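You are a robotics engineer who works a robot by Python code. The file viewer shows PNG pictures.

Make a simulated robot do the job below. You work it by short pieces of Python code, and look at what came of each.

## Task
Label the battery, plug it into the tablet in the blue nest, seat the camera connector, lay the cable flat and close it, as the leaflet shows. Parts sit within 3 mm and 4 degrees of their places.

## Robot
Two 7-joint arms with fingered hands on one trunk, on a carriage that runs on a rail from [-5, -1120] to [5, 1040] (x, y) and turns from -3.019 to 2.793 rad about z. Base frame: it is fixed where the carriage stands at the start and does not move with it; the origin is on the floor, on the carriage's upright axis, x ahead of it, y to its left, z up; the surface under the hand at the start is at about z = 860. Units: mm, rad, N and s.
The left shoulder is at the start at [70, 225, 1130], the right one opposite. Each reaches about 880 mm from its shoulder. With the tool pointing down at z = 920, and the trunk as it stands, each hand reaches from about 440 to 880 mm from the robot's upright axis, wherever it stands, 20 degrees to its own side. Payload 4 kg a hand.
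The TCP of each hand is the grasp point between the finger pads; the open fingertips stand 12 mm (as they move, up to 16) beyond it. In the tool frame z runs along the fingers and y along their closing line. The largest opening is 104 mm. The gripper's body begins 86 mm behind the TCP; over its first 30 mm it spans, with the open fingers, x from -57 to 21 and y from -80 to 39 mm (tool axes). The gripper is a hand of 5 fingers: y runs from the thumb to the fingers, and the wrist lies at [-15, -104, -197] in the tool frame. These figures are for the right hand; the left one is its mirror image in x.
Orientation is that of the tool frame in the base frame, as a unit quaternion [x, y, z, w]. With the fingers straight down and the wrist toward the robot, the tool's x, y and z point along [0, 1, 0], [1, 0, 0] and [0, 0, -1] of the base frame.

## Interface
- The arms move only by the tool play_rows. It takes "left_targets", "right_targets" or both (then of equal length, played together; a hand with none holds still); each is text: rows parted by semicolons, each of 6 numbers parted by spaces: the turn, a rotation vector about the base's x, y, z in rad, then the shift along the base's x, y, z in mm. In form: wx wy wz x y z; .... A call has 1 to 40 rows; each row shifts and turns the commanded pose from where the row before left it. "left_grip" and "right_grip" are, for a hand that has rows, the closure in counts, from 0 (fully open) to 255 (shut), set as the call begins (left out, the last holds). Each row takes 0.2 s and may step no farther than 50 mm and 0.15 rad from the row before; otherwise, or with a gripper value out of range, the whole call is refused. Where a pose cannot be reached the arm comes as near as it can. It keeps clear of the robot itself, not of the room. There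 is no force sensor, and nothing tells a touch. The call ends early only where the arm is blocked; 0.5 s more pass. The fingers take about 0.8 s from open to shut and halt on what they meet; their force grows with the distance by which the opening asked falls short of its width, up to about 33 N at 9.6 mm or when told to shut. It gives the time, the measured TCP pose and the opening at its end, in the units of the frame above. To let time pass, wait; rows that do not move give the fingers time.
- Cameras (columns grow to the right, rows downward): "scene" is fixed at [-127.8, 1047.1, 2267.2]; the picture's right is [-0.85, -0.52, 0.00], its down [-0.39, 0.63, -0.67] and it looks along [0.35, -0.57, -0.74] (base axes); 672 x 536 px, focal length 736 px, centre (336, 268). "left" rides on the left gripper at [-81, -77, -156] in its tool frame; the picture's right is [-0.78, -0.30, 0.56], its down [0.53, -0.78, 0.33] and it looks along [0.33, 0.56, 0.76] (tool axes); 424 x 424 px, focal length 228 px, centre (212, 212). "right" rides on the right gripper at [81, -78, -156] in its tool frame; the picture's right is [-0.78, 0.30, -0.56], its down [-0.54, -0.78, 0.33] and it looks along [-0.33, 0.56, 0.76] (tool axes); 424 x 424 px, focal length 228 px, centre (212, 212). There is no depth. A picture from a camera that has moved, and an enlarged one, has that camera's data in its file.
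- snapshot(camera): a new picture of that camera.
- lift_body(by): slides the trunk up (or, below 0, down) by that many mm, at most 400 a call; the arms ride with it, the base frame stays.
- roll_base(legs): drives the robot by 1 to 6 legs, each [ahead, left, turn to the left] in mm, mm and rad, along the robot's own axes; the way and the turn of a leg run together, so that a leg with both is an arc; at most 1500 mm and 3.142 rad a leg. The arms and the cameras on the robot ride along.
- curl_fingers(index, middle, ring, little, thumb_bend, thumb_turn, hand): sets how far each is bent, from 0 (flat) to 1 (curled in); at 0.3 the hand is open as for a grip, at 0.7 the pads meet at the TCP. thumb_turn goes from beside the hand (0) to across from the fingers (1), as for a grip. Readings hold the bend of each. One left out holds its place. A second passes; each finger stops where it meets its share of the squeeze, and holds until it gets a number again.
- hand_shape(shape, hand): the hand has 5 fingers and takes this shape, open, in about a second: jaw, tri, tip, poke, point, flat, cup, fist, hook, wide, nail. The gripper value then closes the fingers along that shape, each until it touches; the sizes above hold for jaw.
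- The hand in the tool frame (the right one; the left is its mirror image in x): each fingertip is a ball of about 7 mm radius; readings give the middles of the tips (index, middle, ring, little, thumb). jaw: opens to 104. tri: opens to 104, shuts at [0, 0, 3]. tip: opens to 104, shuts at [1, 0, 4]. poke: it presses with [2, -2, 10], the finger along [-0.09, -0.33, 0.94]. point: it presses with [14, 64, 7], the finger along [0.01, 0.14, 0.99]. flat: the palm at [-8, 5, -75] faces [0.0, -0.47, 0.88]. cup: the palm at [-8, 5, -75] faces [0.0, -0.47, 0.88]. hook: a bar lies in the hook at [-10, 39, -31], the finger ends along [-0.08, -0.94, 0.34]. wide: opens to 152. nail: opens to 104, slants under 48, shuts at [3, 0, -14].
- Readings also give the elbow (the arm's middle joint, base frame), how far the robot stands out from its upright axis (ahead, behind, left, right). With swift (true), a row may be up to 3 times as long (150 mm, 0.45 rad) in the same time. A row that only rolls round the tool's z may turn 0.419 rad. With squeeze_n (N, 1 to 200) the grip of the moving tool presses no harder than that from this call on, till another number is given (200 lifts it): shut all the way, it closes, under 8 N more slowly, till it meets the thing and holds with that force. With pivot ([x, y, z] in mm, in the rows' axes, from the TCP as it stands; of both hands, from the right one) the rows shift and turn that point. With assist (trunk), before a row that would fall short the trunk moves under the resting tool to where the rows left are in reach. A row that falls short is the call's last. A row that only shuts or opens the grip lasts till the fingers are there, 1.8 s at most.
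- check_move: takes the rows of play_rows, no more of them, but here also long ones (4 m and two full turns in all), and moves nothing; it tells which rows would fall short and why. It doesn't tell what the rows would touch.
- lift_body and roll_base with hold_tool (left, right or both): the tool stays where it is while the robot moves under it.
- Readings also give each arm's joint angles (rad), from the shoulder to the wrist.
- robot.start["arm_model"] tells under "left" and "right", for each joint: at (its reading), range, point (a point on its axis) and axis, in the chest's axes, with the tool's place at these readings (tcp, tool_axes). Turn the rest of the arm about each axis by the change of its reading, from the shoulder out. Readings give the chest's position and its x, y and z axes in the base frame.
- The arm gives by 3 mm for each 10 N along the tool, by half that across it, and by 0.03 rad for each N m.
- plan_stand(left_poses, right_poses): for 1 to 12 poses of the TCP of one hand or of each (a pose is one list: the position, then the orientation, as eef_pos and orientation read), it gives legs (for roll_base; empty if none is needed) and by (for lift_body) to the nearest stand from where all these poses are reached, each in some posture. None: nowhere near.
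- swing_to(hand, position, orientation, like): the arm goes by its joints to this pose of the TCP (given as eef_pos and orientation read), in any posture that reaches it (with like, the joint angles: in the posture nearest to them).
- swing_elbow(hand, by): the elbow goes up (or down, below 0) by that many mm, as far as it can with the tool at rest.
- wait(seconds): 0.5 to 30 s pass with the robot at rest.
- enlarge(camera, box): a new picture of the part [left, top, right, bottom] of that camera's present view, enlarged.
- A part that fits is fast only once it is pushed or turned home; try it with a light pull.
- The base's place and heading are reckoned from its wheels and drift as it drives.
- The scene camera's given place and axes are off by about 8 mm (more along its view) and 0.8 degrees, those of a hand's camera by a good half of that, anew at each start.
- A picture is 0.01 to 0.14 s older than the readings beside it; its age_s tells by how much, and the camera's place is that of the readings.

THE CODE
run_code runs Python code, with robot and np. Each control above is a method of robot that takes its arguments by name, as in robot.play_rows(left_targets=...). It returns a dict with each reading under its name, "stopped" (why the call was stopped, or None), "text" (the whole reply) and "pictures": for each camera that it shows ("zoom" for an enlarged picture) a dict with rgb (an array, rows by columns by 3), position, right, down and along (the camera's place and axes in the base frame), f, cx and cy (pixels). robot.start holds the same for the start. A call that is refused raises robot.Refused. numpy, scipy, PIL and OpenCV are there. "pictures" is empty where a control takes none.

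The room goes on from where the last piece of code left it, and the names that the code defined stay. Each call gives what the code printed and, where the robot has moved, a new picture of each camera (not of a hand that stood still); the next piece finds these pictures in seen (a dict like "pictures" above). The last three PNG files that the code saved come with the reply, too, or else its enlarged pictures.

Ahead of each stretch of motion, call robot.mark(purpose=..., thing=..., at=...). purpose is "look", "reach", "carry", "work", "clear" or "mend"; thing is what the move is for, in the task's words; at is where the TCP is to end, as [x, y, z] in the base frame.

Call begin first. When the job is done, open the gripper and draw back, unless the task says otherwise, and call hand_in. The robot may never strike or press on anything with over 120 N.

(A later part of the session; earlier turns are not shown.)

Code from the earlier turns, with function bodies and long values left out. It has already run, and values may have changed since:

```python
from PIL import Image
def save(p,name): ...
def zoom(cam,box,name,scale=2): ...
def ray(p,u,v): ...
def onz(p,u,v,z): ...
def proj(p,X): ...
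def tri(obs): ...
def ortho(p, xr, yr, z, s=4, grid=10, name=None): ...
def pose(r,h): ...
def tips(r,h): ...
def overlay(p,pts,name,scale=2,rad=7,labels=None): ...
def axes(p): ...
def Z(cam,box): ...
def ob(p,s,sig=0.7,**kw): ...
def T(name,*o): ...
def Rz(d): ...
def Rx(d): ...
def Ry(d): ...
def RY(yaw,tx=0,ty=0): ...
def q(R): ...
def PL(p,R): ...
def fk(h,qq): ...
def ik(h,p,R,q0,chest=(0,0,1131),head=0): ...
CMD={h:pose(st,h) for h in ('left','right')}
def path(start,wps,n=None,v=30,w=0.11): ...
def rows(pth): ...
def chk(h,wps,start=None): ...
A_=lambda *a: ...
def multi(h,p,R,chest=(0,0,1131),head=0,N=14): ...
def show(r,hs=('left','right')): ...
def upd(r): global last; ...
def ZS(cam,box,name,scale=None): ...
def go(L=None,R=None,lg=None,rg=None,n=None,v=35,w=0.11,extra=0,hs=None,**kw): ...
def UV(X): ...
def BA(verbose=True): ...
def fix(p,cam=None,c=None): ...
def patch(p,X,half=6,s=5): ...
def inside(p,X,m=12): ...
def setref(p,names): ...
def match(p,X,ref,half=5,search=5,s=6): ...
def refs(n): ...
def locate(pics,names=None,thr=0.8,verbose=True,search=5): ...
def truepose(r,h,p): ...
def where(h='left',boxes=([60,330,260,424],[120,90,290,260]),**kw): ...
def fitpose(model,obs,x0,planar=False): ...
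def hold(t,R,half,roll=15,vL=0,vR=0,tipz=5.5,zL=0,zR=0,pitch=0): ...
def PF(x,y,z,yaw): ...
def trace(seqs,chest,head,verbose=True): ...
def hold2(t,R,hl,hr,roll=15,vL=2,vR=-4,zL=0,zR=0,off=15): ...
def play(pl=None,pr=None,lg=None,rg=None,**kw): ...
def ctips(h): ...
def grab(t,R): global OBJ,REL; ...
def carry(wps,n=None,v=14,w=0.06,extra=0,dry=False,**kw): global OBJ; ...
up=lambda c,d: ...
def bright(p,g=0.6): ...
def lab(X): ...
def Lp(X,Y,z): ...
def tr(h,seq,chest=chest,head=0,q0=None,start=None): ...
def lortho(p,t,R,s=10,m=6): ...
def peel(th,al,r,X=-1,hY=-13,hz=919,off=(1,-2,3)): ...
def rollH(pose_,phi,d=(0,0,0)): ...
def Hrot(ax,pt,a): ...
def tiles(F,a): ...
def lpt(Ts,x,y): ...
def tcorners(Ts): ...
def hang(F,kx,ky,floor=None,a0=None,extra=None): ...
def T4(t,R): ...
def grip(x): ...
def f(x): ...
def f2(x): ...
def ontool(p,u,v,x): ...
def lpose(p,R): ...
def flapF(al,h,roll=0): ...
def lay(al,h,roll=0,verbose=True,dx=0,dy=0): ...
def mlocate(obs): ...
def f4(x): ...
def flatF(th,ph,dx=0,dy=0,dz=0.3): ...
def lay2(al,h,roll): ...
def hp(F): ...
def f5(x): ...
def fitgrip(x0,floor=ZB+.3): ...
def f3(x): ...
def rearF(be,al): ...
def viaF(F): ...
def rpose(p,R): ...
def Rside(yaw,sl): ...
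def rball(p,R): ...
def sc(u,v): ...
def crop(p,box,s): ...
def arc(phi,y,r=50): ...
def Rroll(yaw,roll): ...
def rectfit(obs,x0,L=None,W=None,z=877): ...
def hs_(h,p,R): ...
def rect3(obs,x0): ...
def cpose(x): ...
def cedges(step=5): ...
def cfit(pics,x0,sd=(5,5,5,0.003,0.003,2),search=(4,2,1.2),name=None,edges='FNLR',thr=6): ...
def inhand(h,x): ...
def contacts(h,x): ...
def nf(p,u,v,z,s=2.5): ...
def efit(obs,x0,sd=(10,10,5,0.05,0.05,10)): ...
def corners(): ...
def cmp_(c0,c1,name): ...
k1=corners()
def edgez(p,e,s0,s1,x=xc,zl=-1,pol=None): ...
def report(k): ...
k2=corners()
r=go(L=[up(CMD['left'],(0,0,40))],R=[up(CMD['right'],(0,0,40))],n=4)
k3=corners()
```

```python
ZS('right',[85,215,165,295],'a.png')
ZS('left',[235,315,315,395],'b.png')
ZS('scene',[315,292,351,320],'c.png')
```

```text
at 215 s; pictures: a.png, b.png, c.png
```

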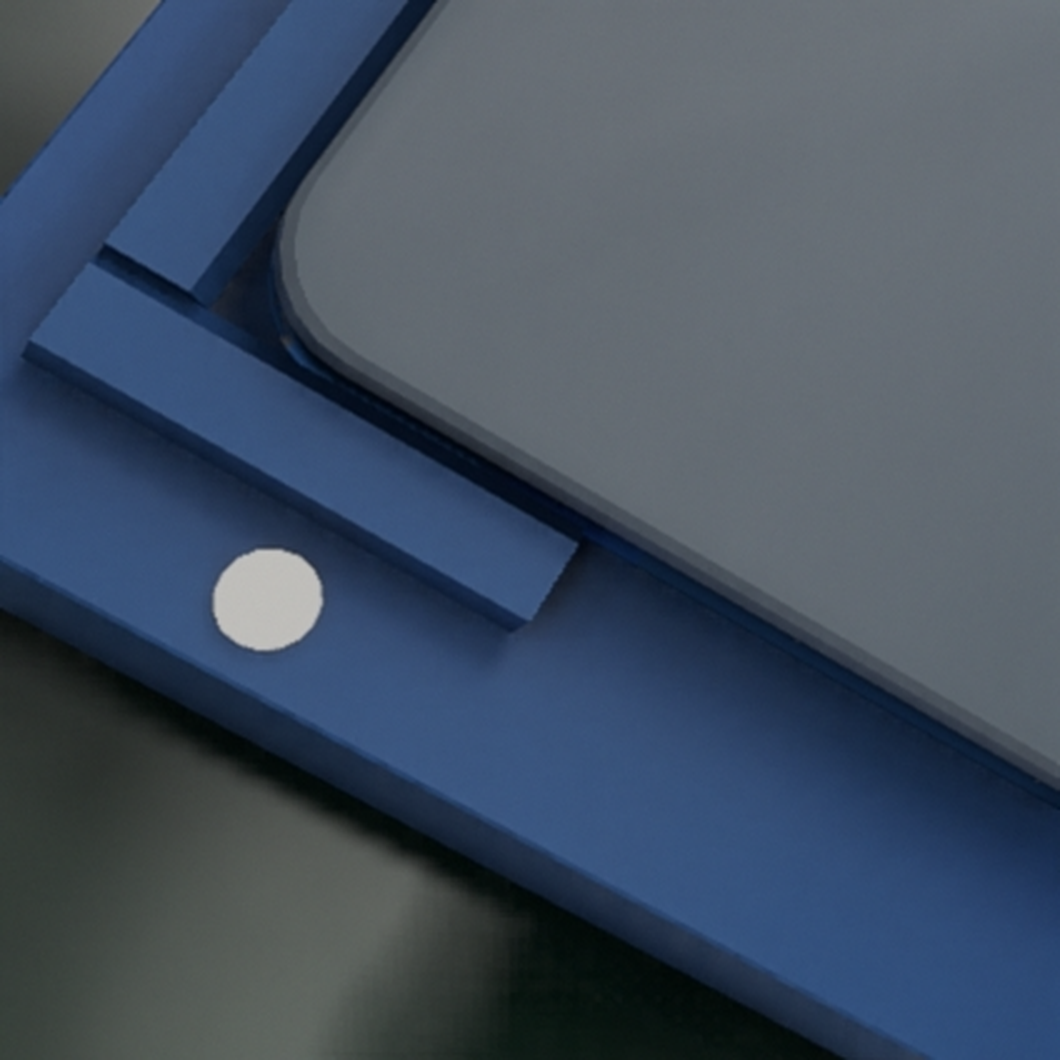

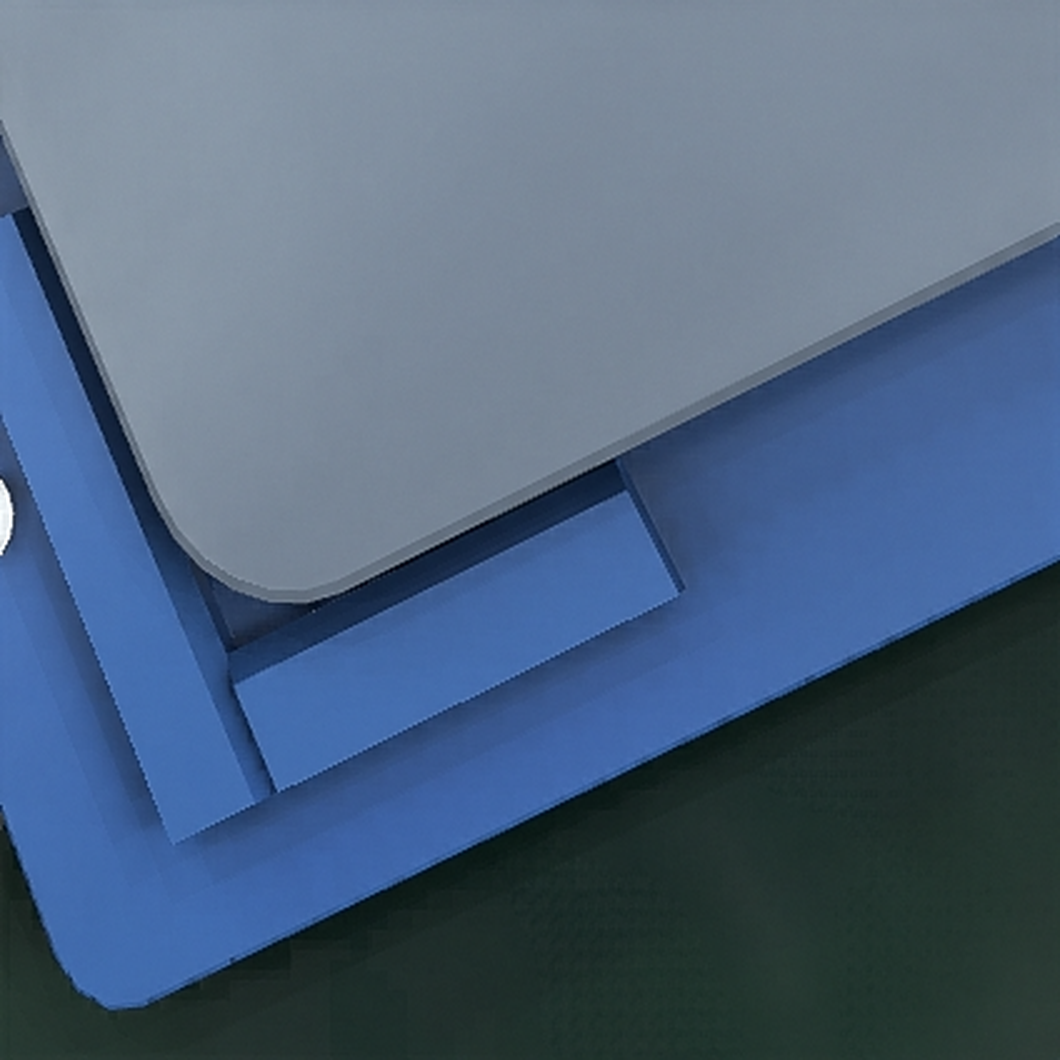

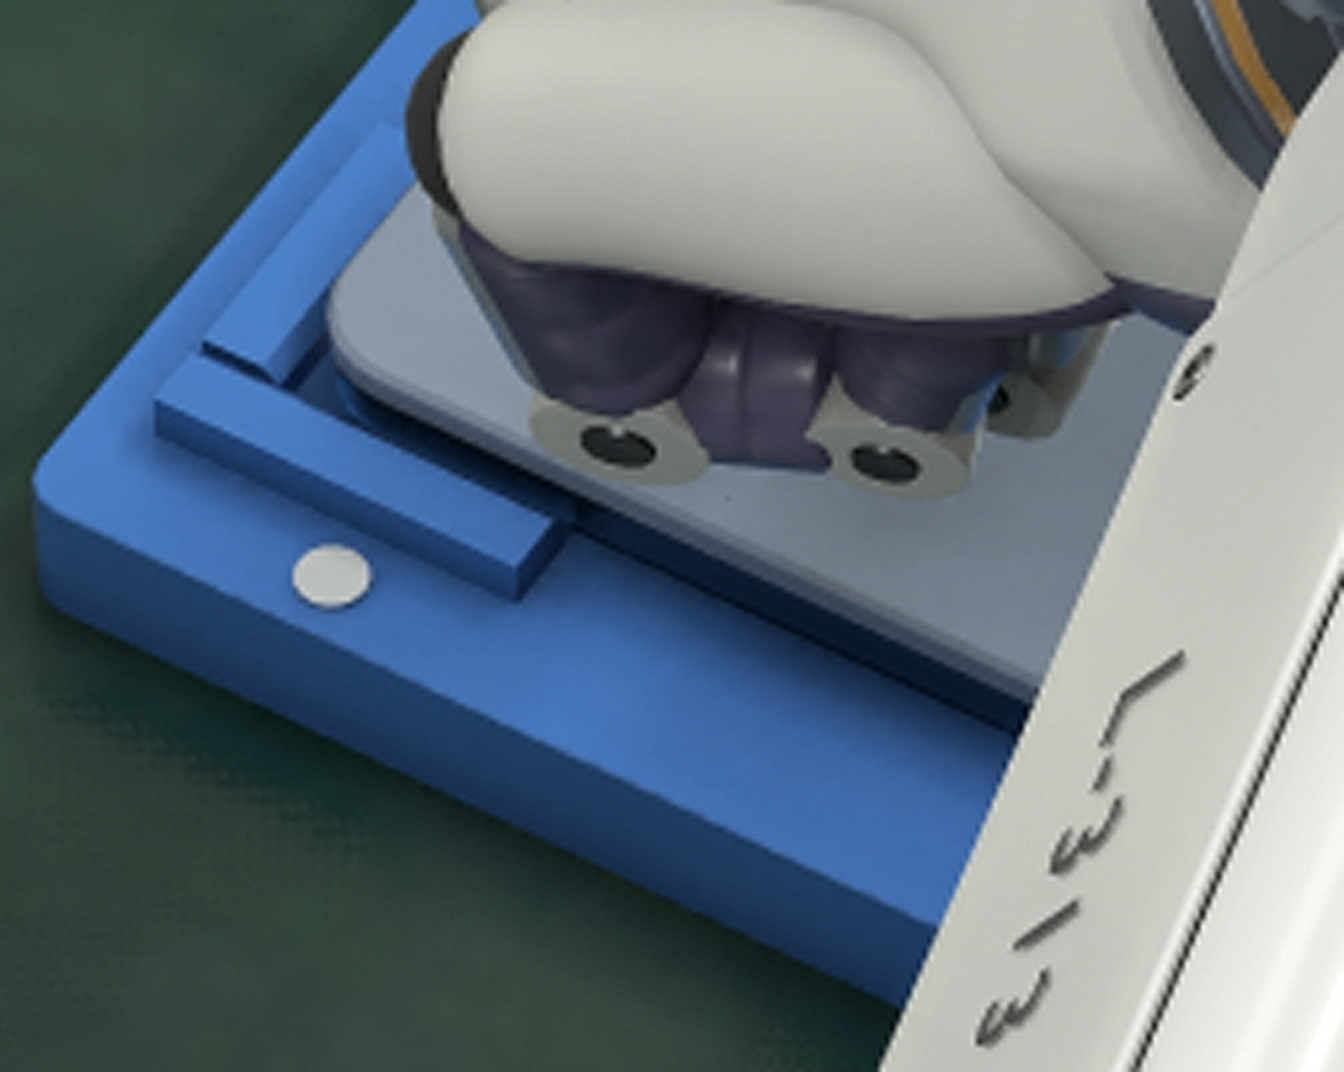

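```python
L1=up(CMD['left'],(-5,15,40)); L2=up(CMD['left'],(-20,110,95))
R1=up(CMD['right'],(-3,-10,40)); R2=up(CMD['right'],(-12,-70,95))
pl=path(CMD['left'],[L1,L2],5,35,0.11); pr=path(CMD['right'],[R1,R2],5,35,0.11)
c=robot.check_move(left_targets=rows(pl),right_targets=rows(pr)); print(c['text'])
```

```text
every row is in reach
left fingertips at the last pose, as now bent (base frame): [[456.0, 156.0, 1015.0], [420.0, 180.0, 1062.0], [418.0, 198.0, 1066.0], [418.0, 211.0, 1070.0], [385.0, 163.0, 1016.0]]
right fingertips at the last pose, as now bent (base frame): [[423.0, -228.0, 1015.0], [435.0, -232.0, 1065.0], [451.0, -235.0, 1073.0], [463.0, -236.0, 1080.0], [420.0, -232.0, 1059.0]]
at 215 s; pictures: scene
```

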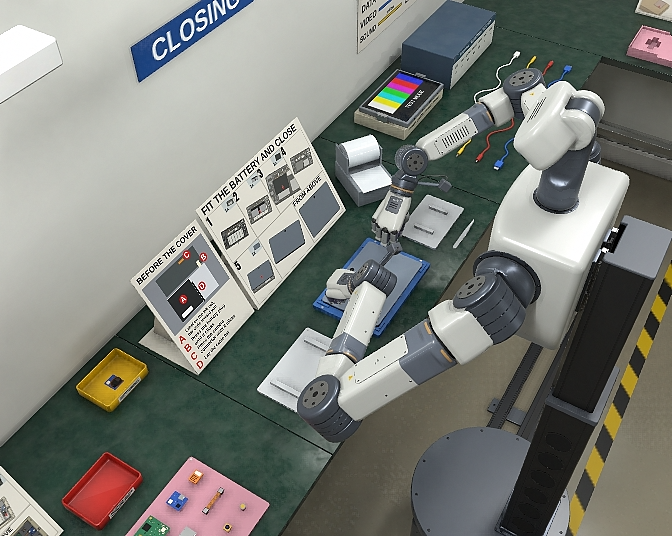

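```python
L1=up(CMD['left'],(-2,25,40)); L2=up(CMD['left'],(-10,270,85))
R1=up(CMD['right'],(-3,-10,40)); R2=up(CMD['right'],(-12,-80,90))
pl=path(CMD['left'],[L1,L2],8,35,0.11); pr=path(CMD['right'],[R1,R2],8,35,0.11)
c=robot.check_move(left_targets=rows(pl),right_targets=rows(pr)); print(c['text'])
if 'every row is in reach' in c['text']:
    robot.mark(purpose='clear', thing='closed tablet', at=[float(v) for v in L2[0]])
    r=go(L=[L1,L2],R=[R1,R2],lg=0,rg=0,n=8)
    print(r['right_finger_gap'], r['left_finger_gap'])
    ZS('scene',[305,235,435,339],'ov.png')
```

```text
every row is in reach
left fingertips at the last pose, as now bent (base frame): [[466.0, 316.0, 1005.0], [430.0, 340.0, 1052.0], [428.0, 358.0, 1056.0], [428.0, 371.0, 1060.0], [395.0, 323.0, 1006.0]]
right fingertips at the last pose, as now bent (base frame): [[423.0, -238.0, 1010.0], [435.0, -242.0, 1060.0], [451.0, -245.0, 1068.0], [463.0, -246.0, 1075.0], [420.0, -242.0, 1054.0]]
Traceback (most recent call last):
  File "code214", line 7, in <module>
    r=go(L=[L1,L2],R=[R1,R2],lg=0,rg=0,n=8)
  File "code19", line 10, in go
    r=upd(robot.play_rows(**args))
          ~~~~~~~~~~~~~~~^^^^^^^^
Refused: row 6 steps farther than a row can; nothing moved
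at 215 s; pictures: scene
```

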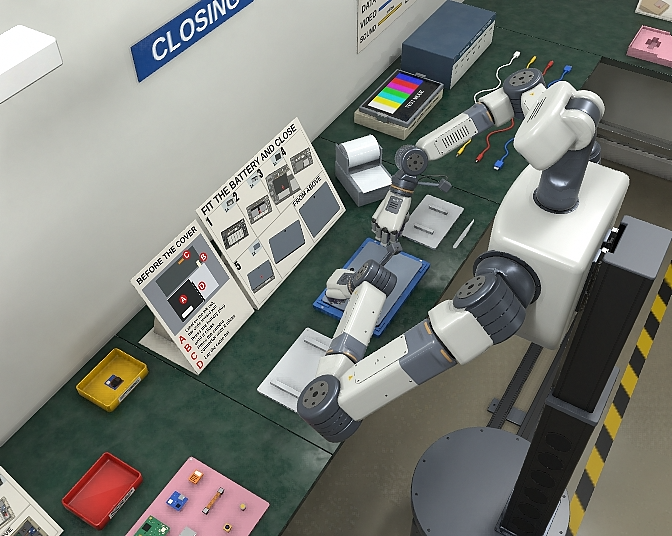

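```python
pl=path(CMD['left'],[L1,L2],10,35,0.11); print(rows(pl))
robot.mark(purpose='clear', thing='closed tablet', at=[float(v) for v in L2[0]])
r=go(L=[L1,L2],R=[R1,R2],lg=0,rg=0,n=10)
print(r['right_finger_gap'], r['left_finger_gap'])
ZS('scene',[305,235,435,339],'ov.png')
```

```text
0.00000 0.00000 0.00000 -0.623 6.634 14.170; 0.00000 0.00000 0.00000 -1.190 15.309 23.706; 0.00000 0.00000 0.00000 -1.323 23.783 12.159; 0.00000 0.00000 0.00000 -1.283 26.946 10.140; 0.00000 0.00000 0.00000 -1.233 30.242 8.480; 0.00000 0.00000 0.00000 -1.171 33.718 6.770; 0.00000 0.00000 0.00000 -1.095 37.376 5.008; 0.00000 0.00000 0.00000 -1.007 41.214 3.196; 0.00000 0.00000 0.00000 -0.734 35.857 1.218; 0.00000 0.00000 0.00000 -0.341 18.922 0.153
rows 10
t 217.9 stopped None
left [ 431.7  321.2 1007.4] err [-0.05  0.88 -3.1 ] [0.01 0.01 0.03] gap 99.0 q [0.838, 1.602, -1.203, 2.231, 1.075, -0.621, 0.829] elbow [81.2, 562.2, 1293.6]
   tips [[0.2, 59.1, 2.0], [8.7, -2.7, -47.6], [25.5, -5.9, -55.3], [37.2, -8.0, -62.2], [0.0, -59.6, 1.6]] [0.3, 0.93, 0.95, 0.96, 0.34, 0.97]
right [ 423.5 -238.7 1013.2] err [-2.   0.8  0.9] [ 0.   -0.11 -0.05] gap 0.0 q [1.457, 1.237, -1.695, 1.969, 2.018, -0.997, -1.086] elbow [198.8, -539.3, 1274.5]
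   tips [[1.2, 0.9, 3.1], [-9.2, -3.9, -47.0], [-24.8, -6.8, -55.1], [-37.6, -8.5, -61.5], [6.7, -3.0, -41.1]] [0.71, 0.93, 0.95, 0.96, 1.0, 1.0]
0.0 99.0
at 218 s; pictures: scene, right, left, ov.png
```

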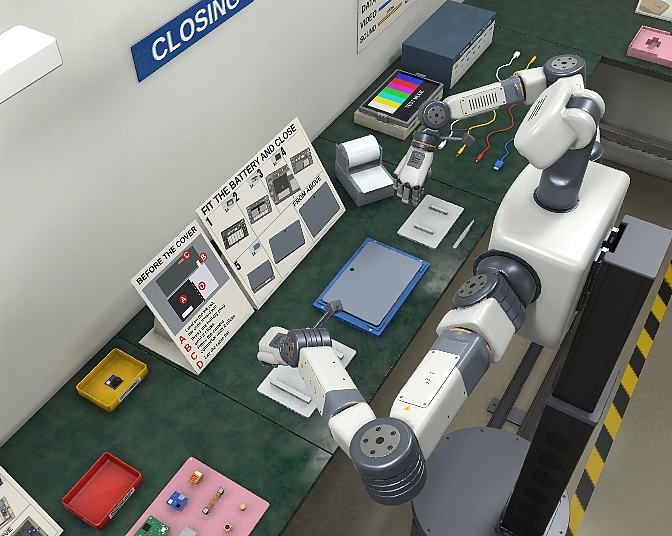

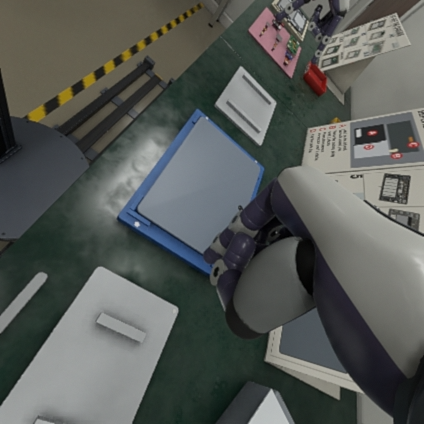

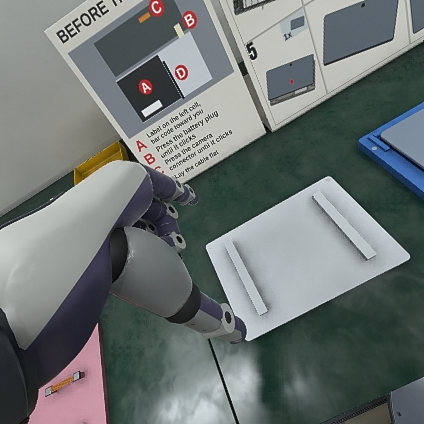

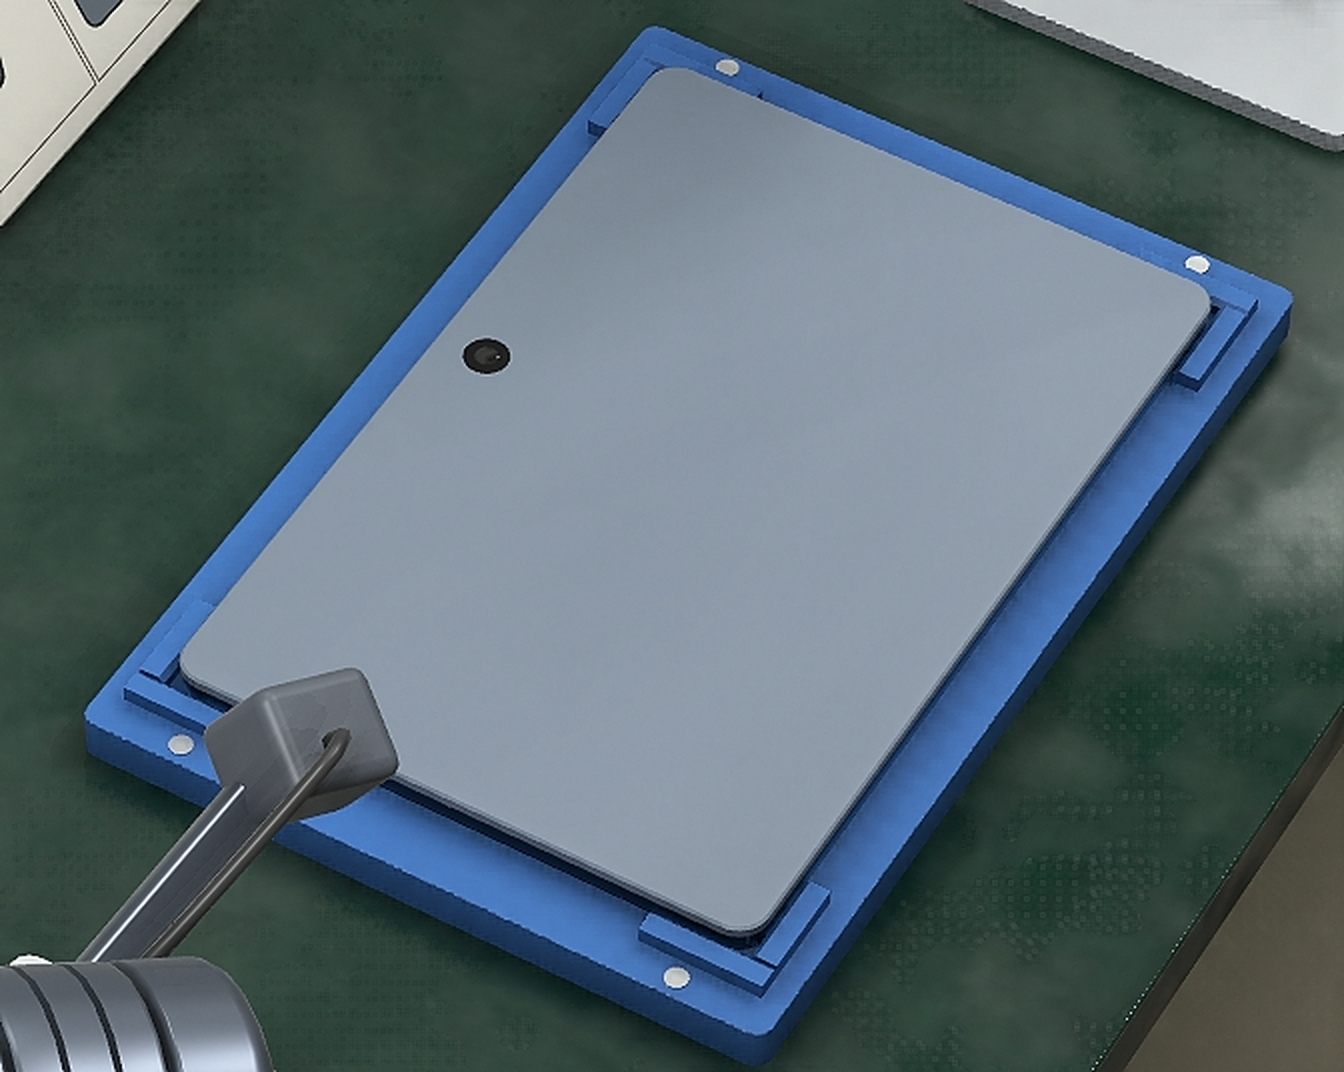

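```python
robot.mark(purpose='clear', thing='closed tablet', at=[float(v) for v in CMD['right'][0]])
r=upd(robot.hand_shape(shape='jaw',hand='right')); print(r['stopped'], r['right_finger_gap'], r['left_finger_gap'], r['right_eef_pos'])
k4=corners(); report(k4)
ZS('left',[354,120,424,190],'a.png')
ZS('right',[125,190,205,270],'b.png')
s1=robot.snapshot(camera='scene')['pictures']['scene']['rgb']; s0=robot.start['pictures']['scene']['rgb']
d_=np.clip(128+2*(s1.astype(int)-s0),0,255).astype(np.uint8)
Image.fromarray(np.vstack([np.hstack([s0,s1]),np.hstack([d_,d_*0])])).save('c.png')
```

```text
None 92.3 99.0 [423.3, -238.6, 1013.0]
{'NR(R)': -1.5, 'NR(N)': 0.99, 'FR(F)': 1.38, 'FL(F)': 1.18, 'NL(N)': 0.98}
at 219 s; pictures: scene, right, a.png, b.png, c.png
```

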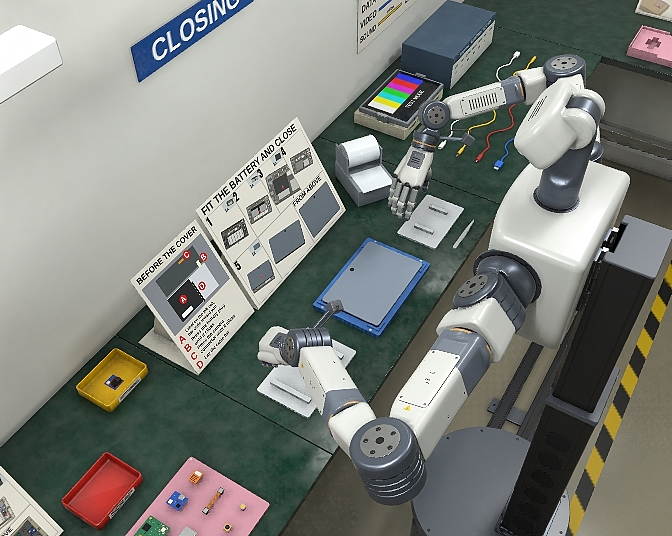

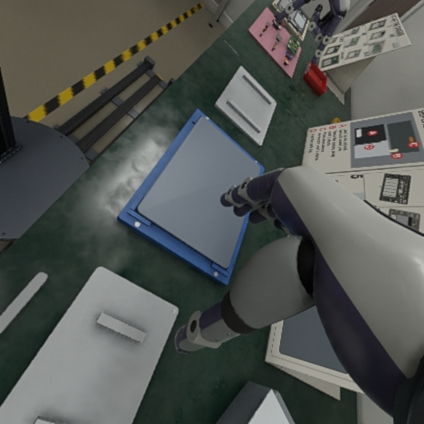

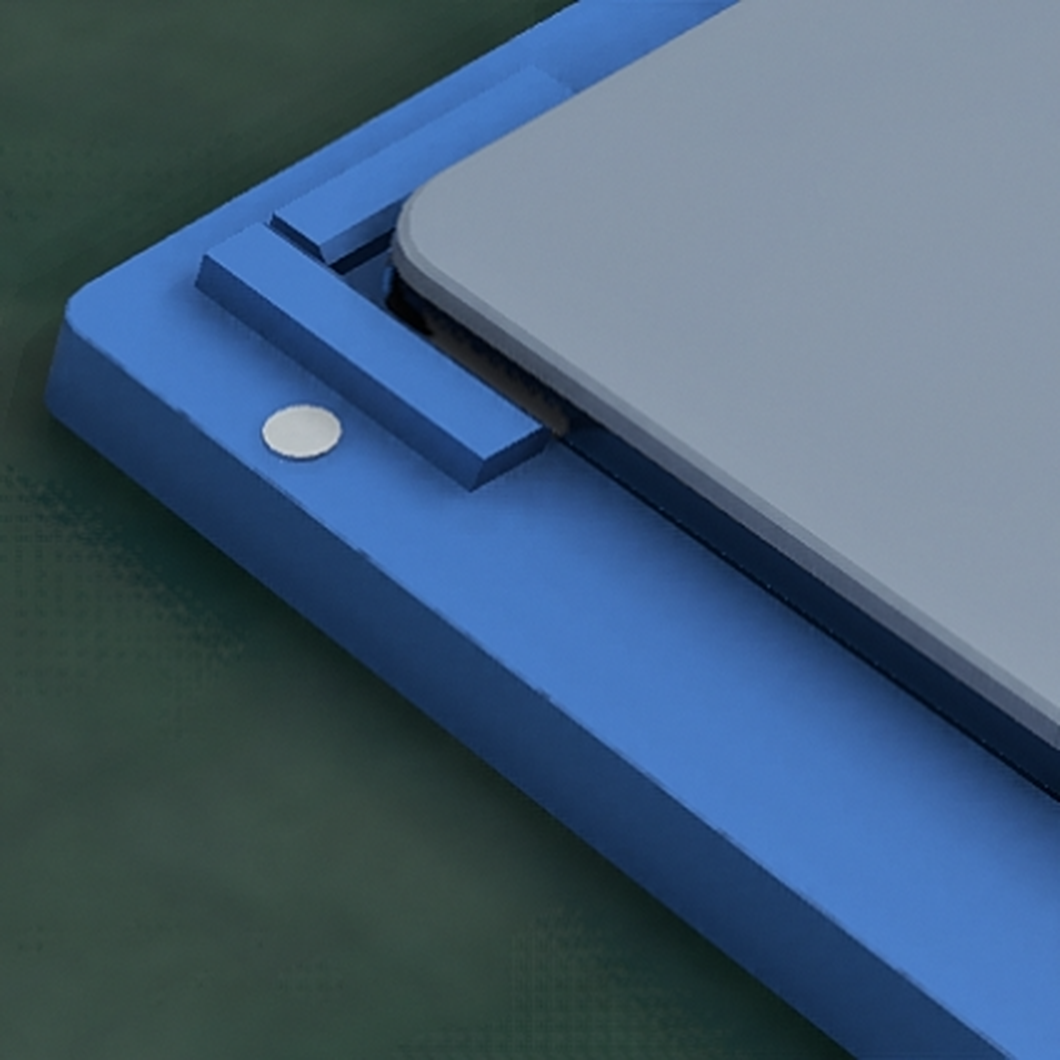

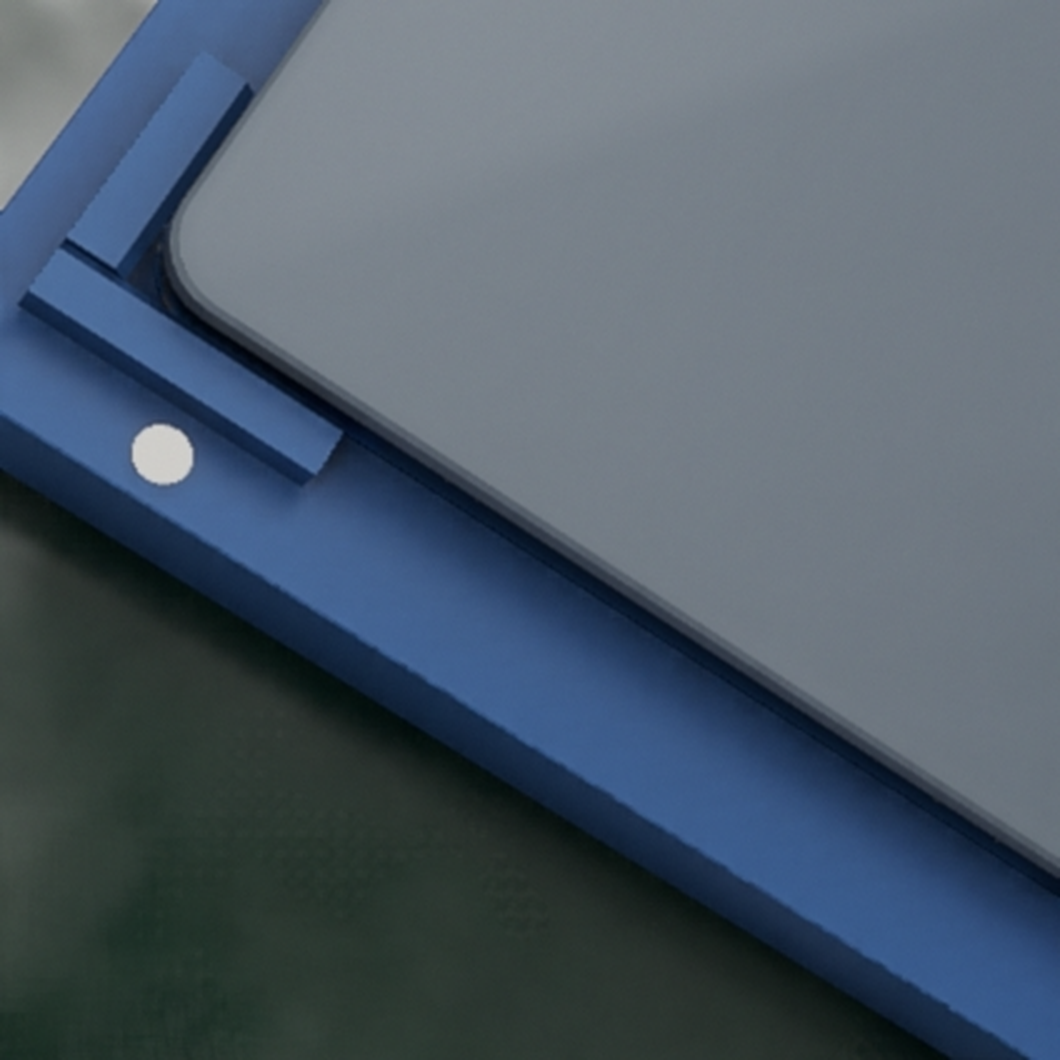

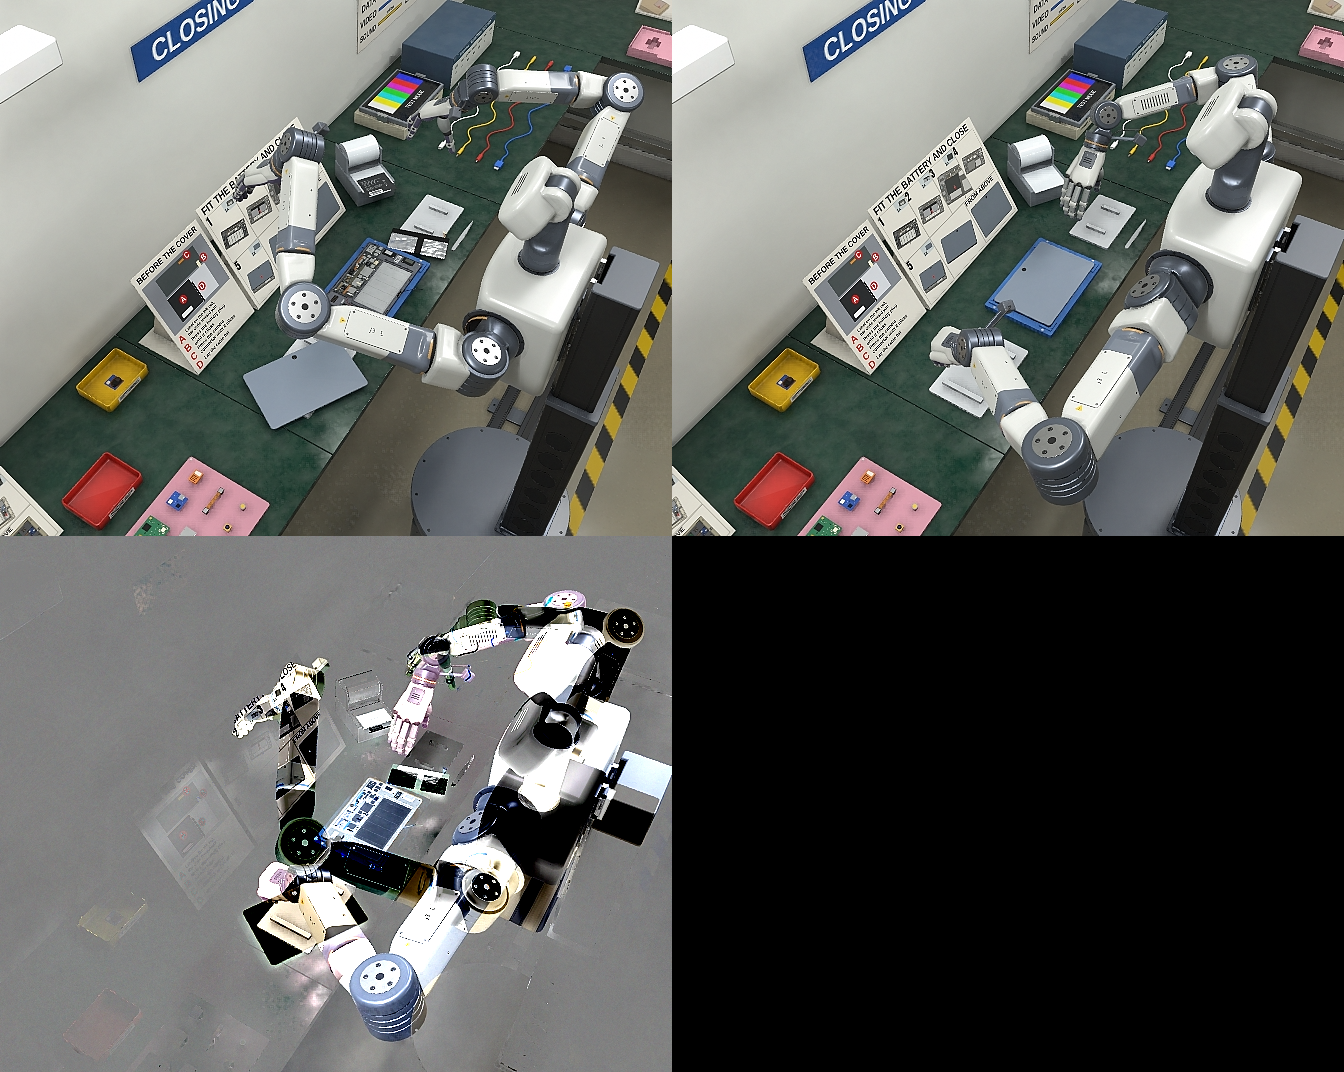

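Request:
hand_in()

```text
Handed in.
```

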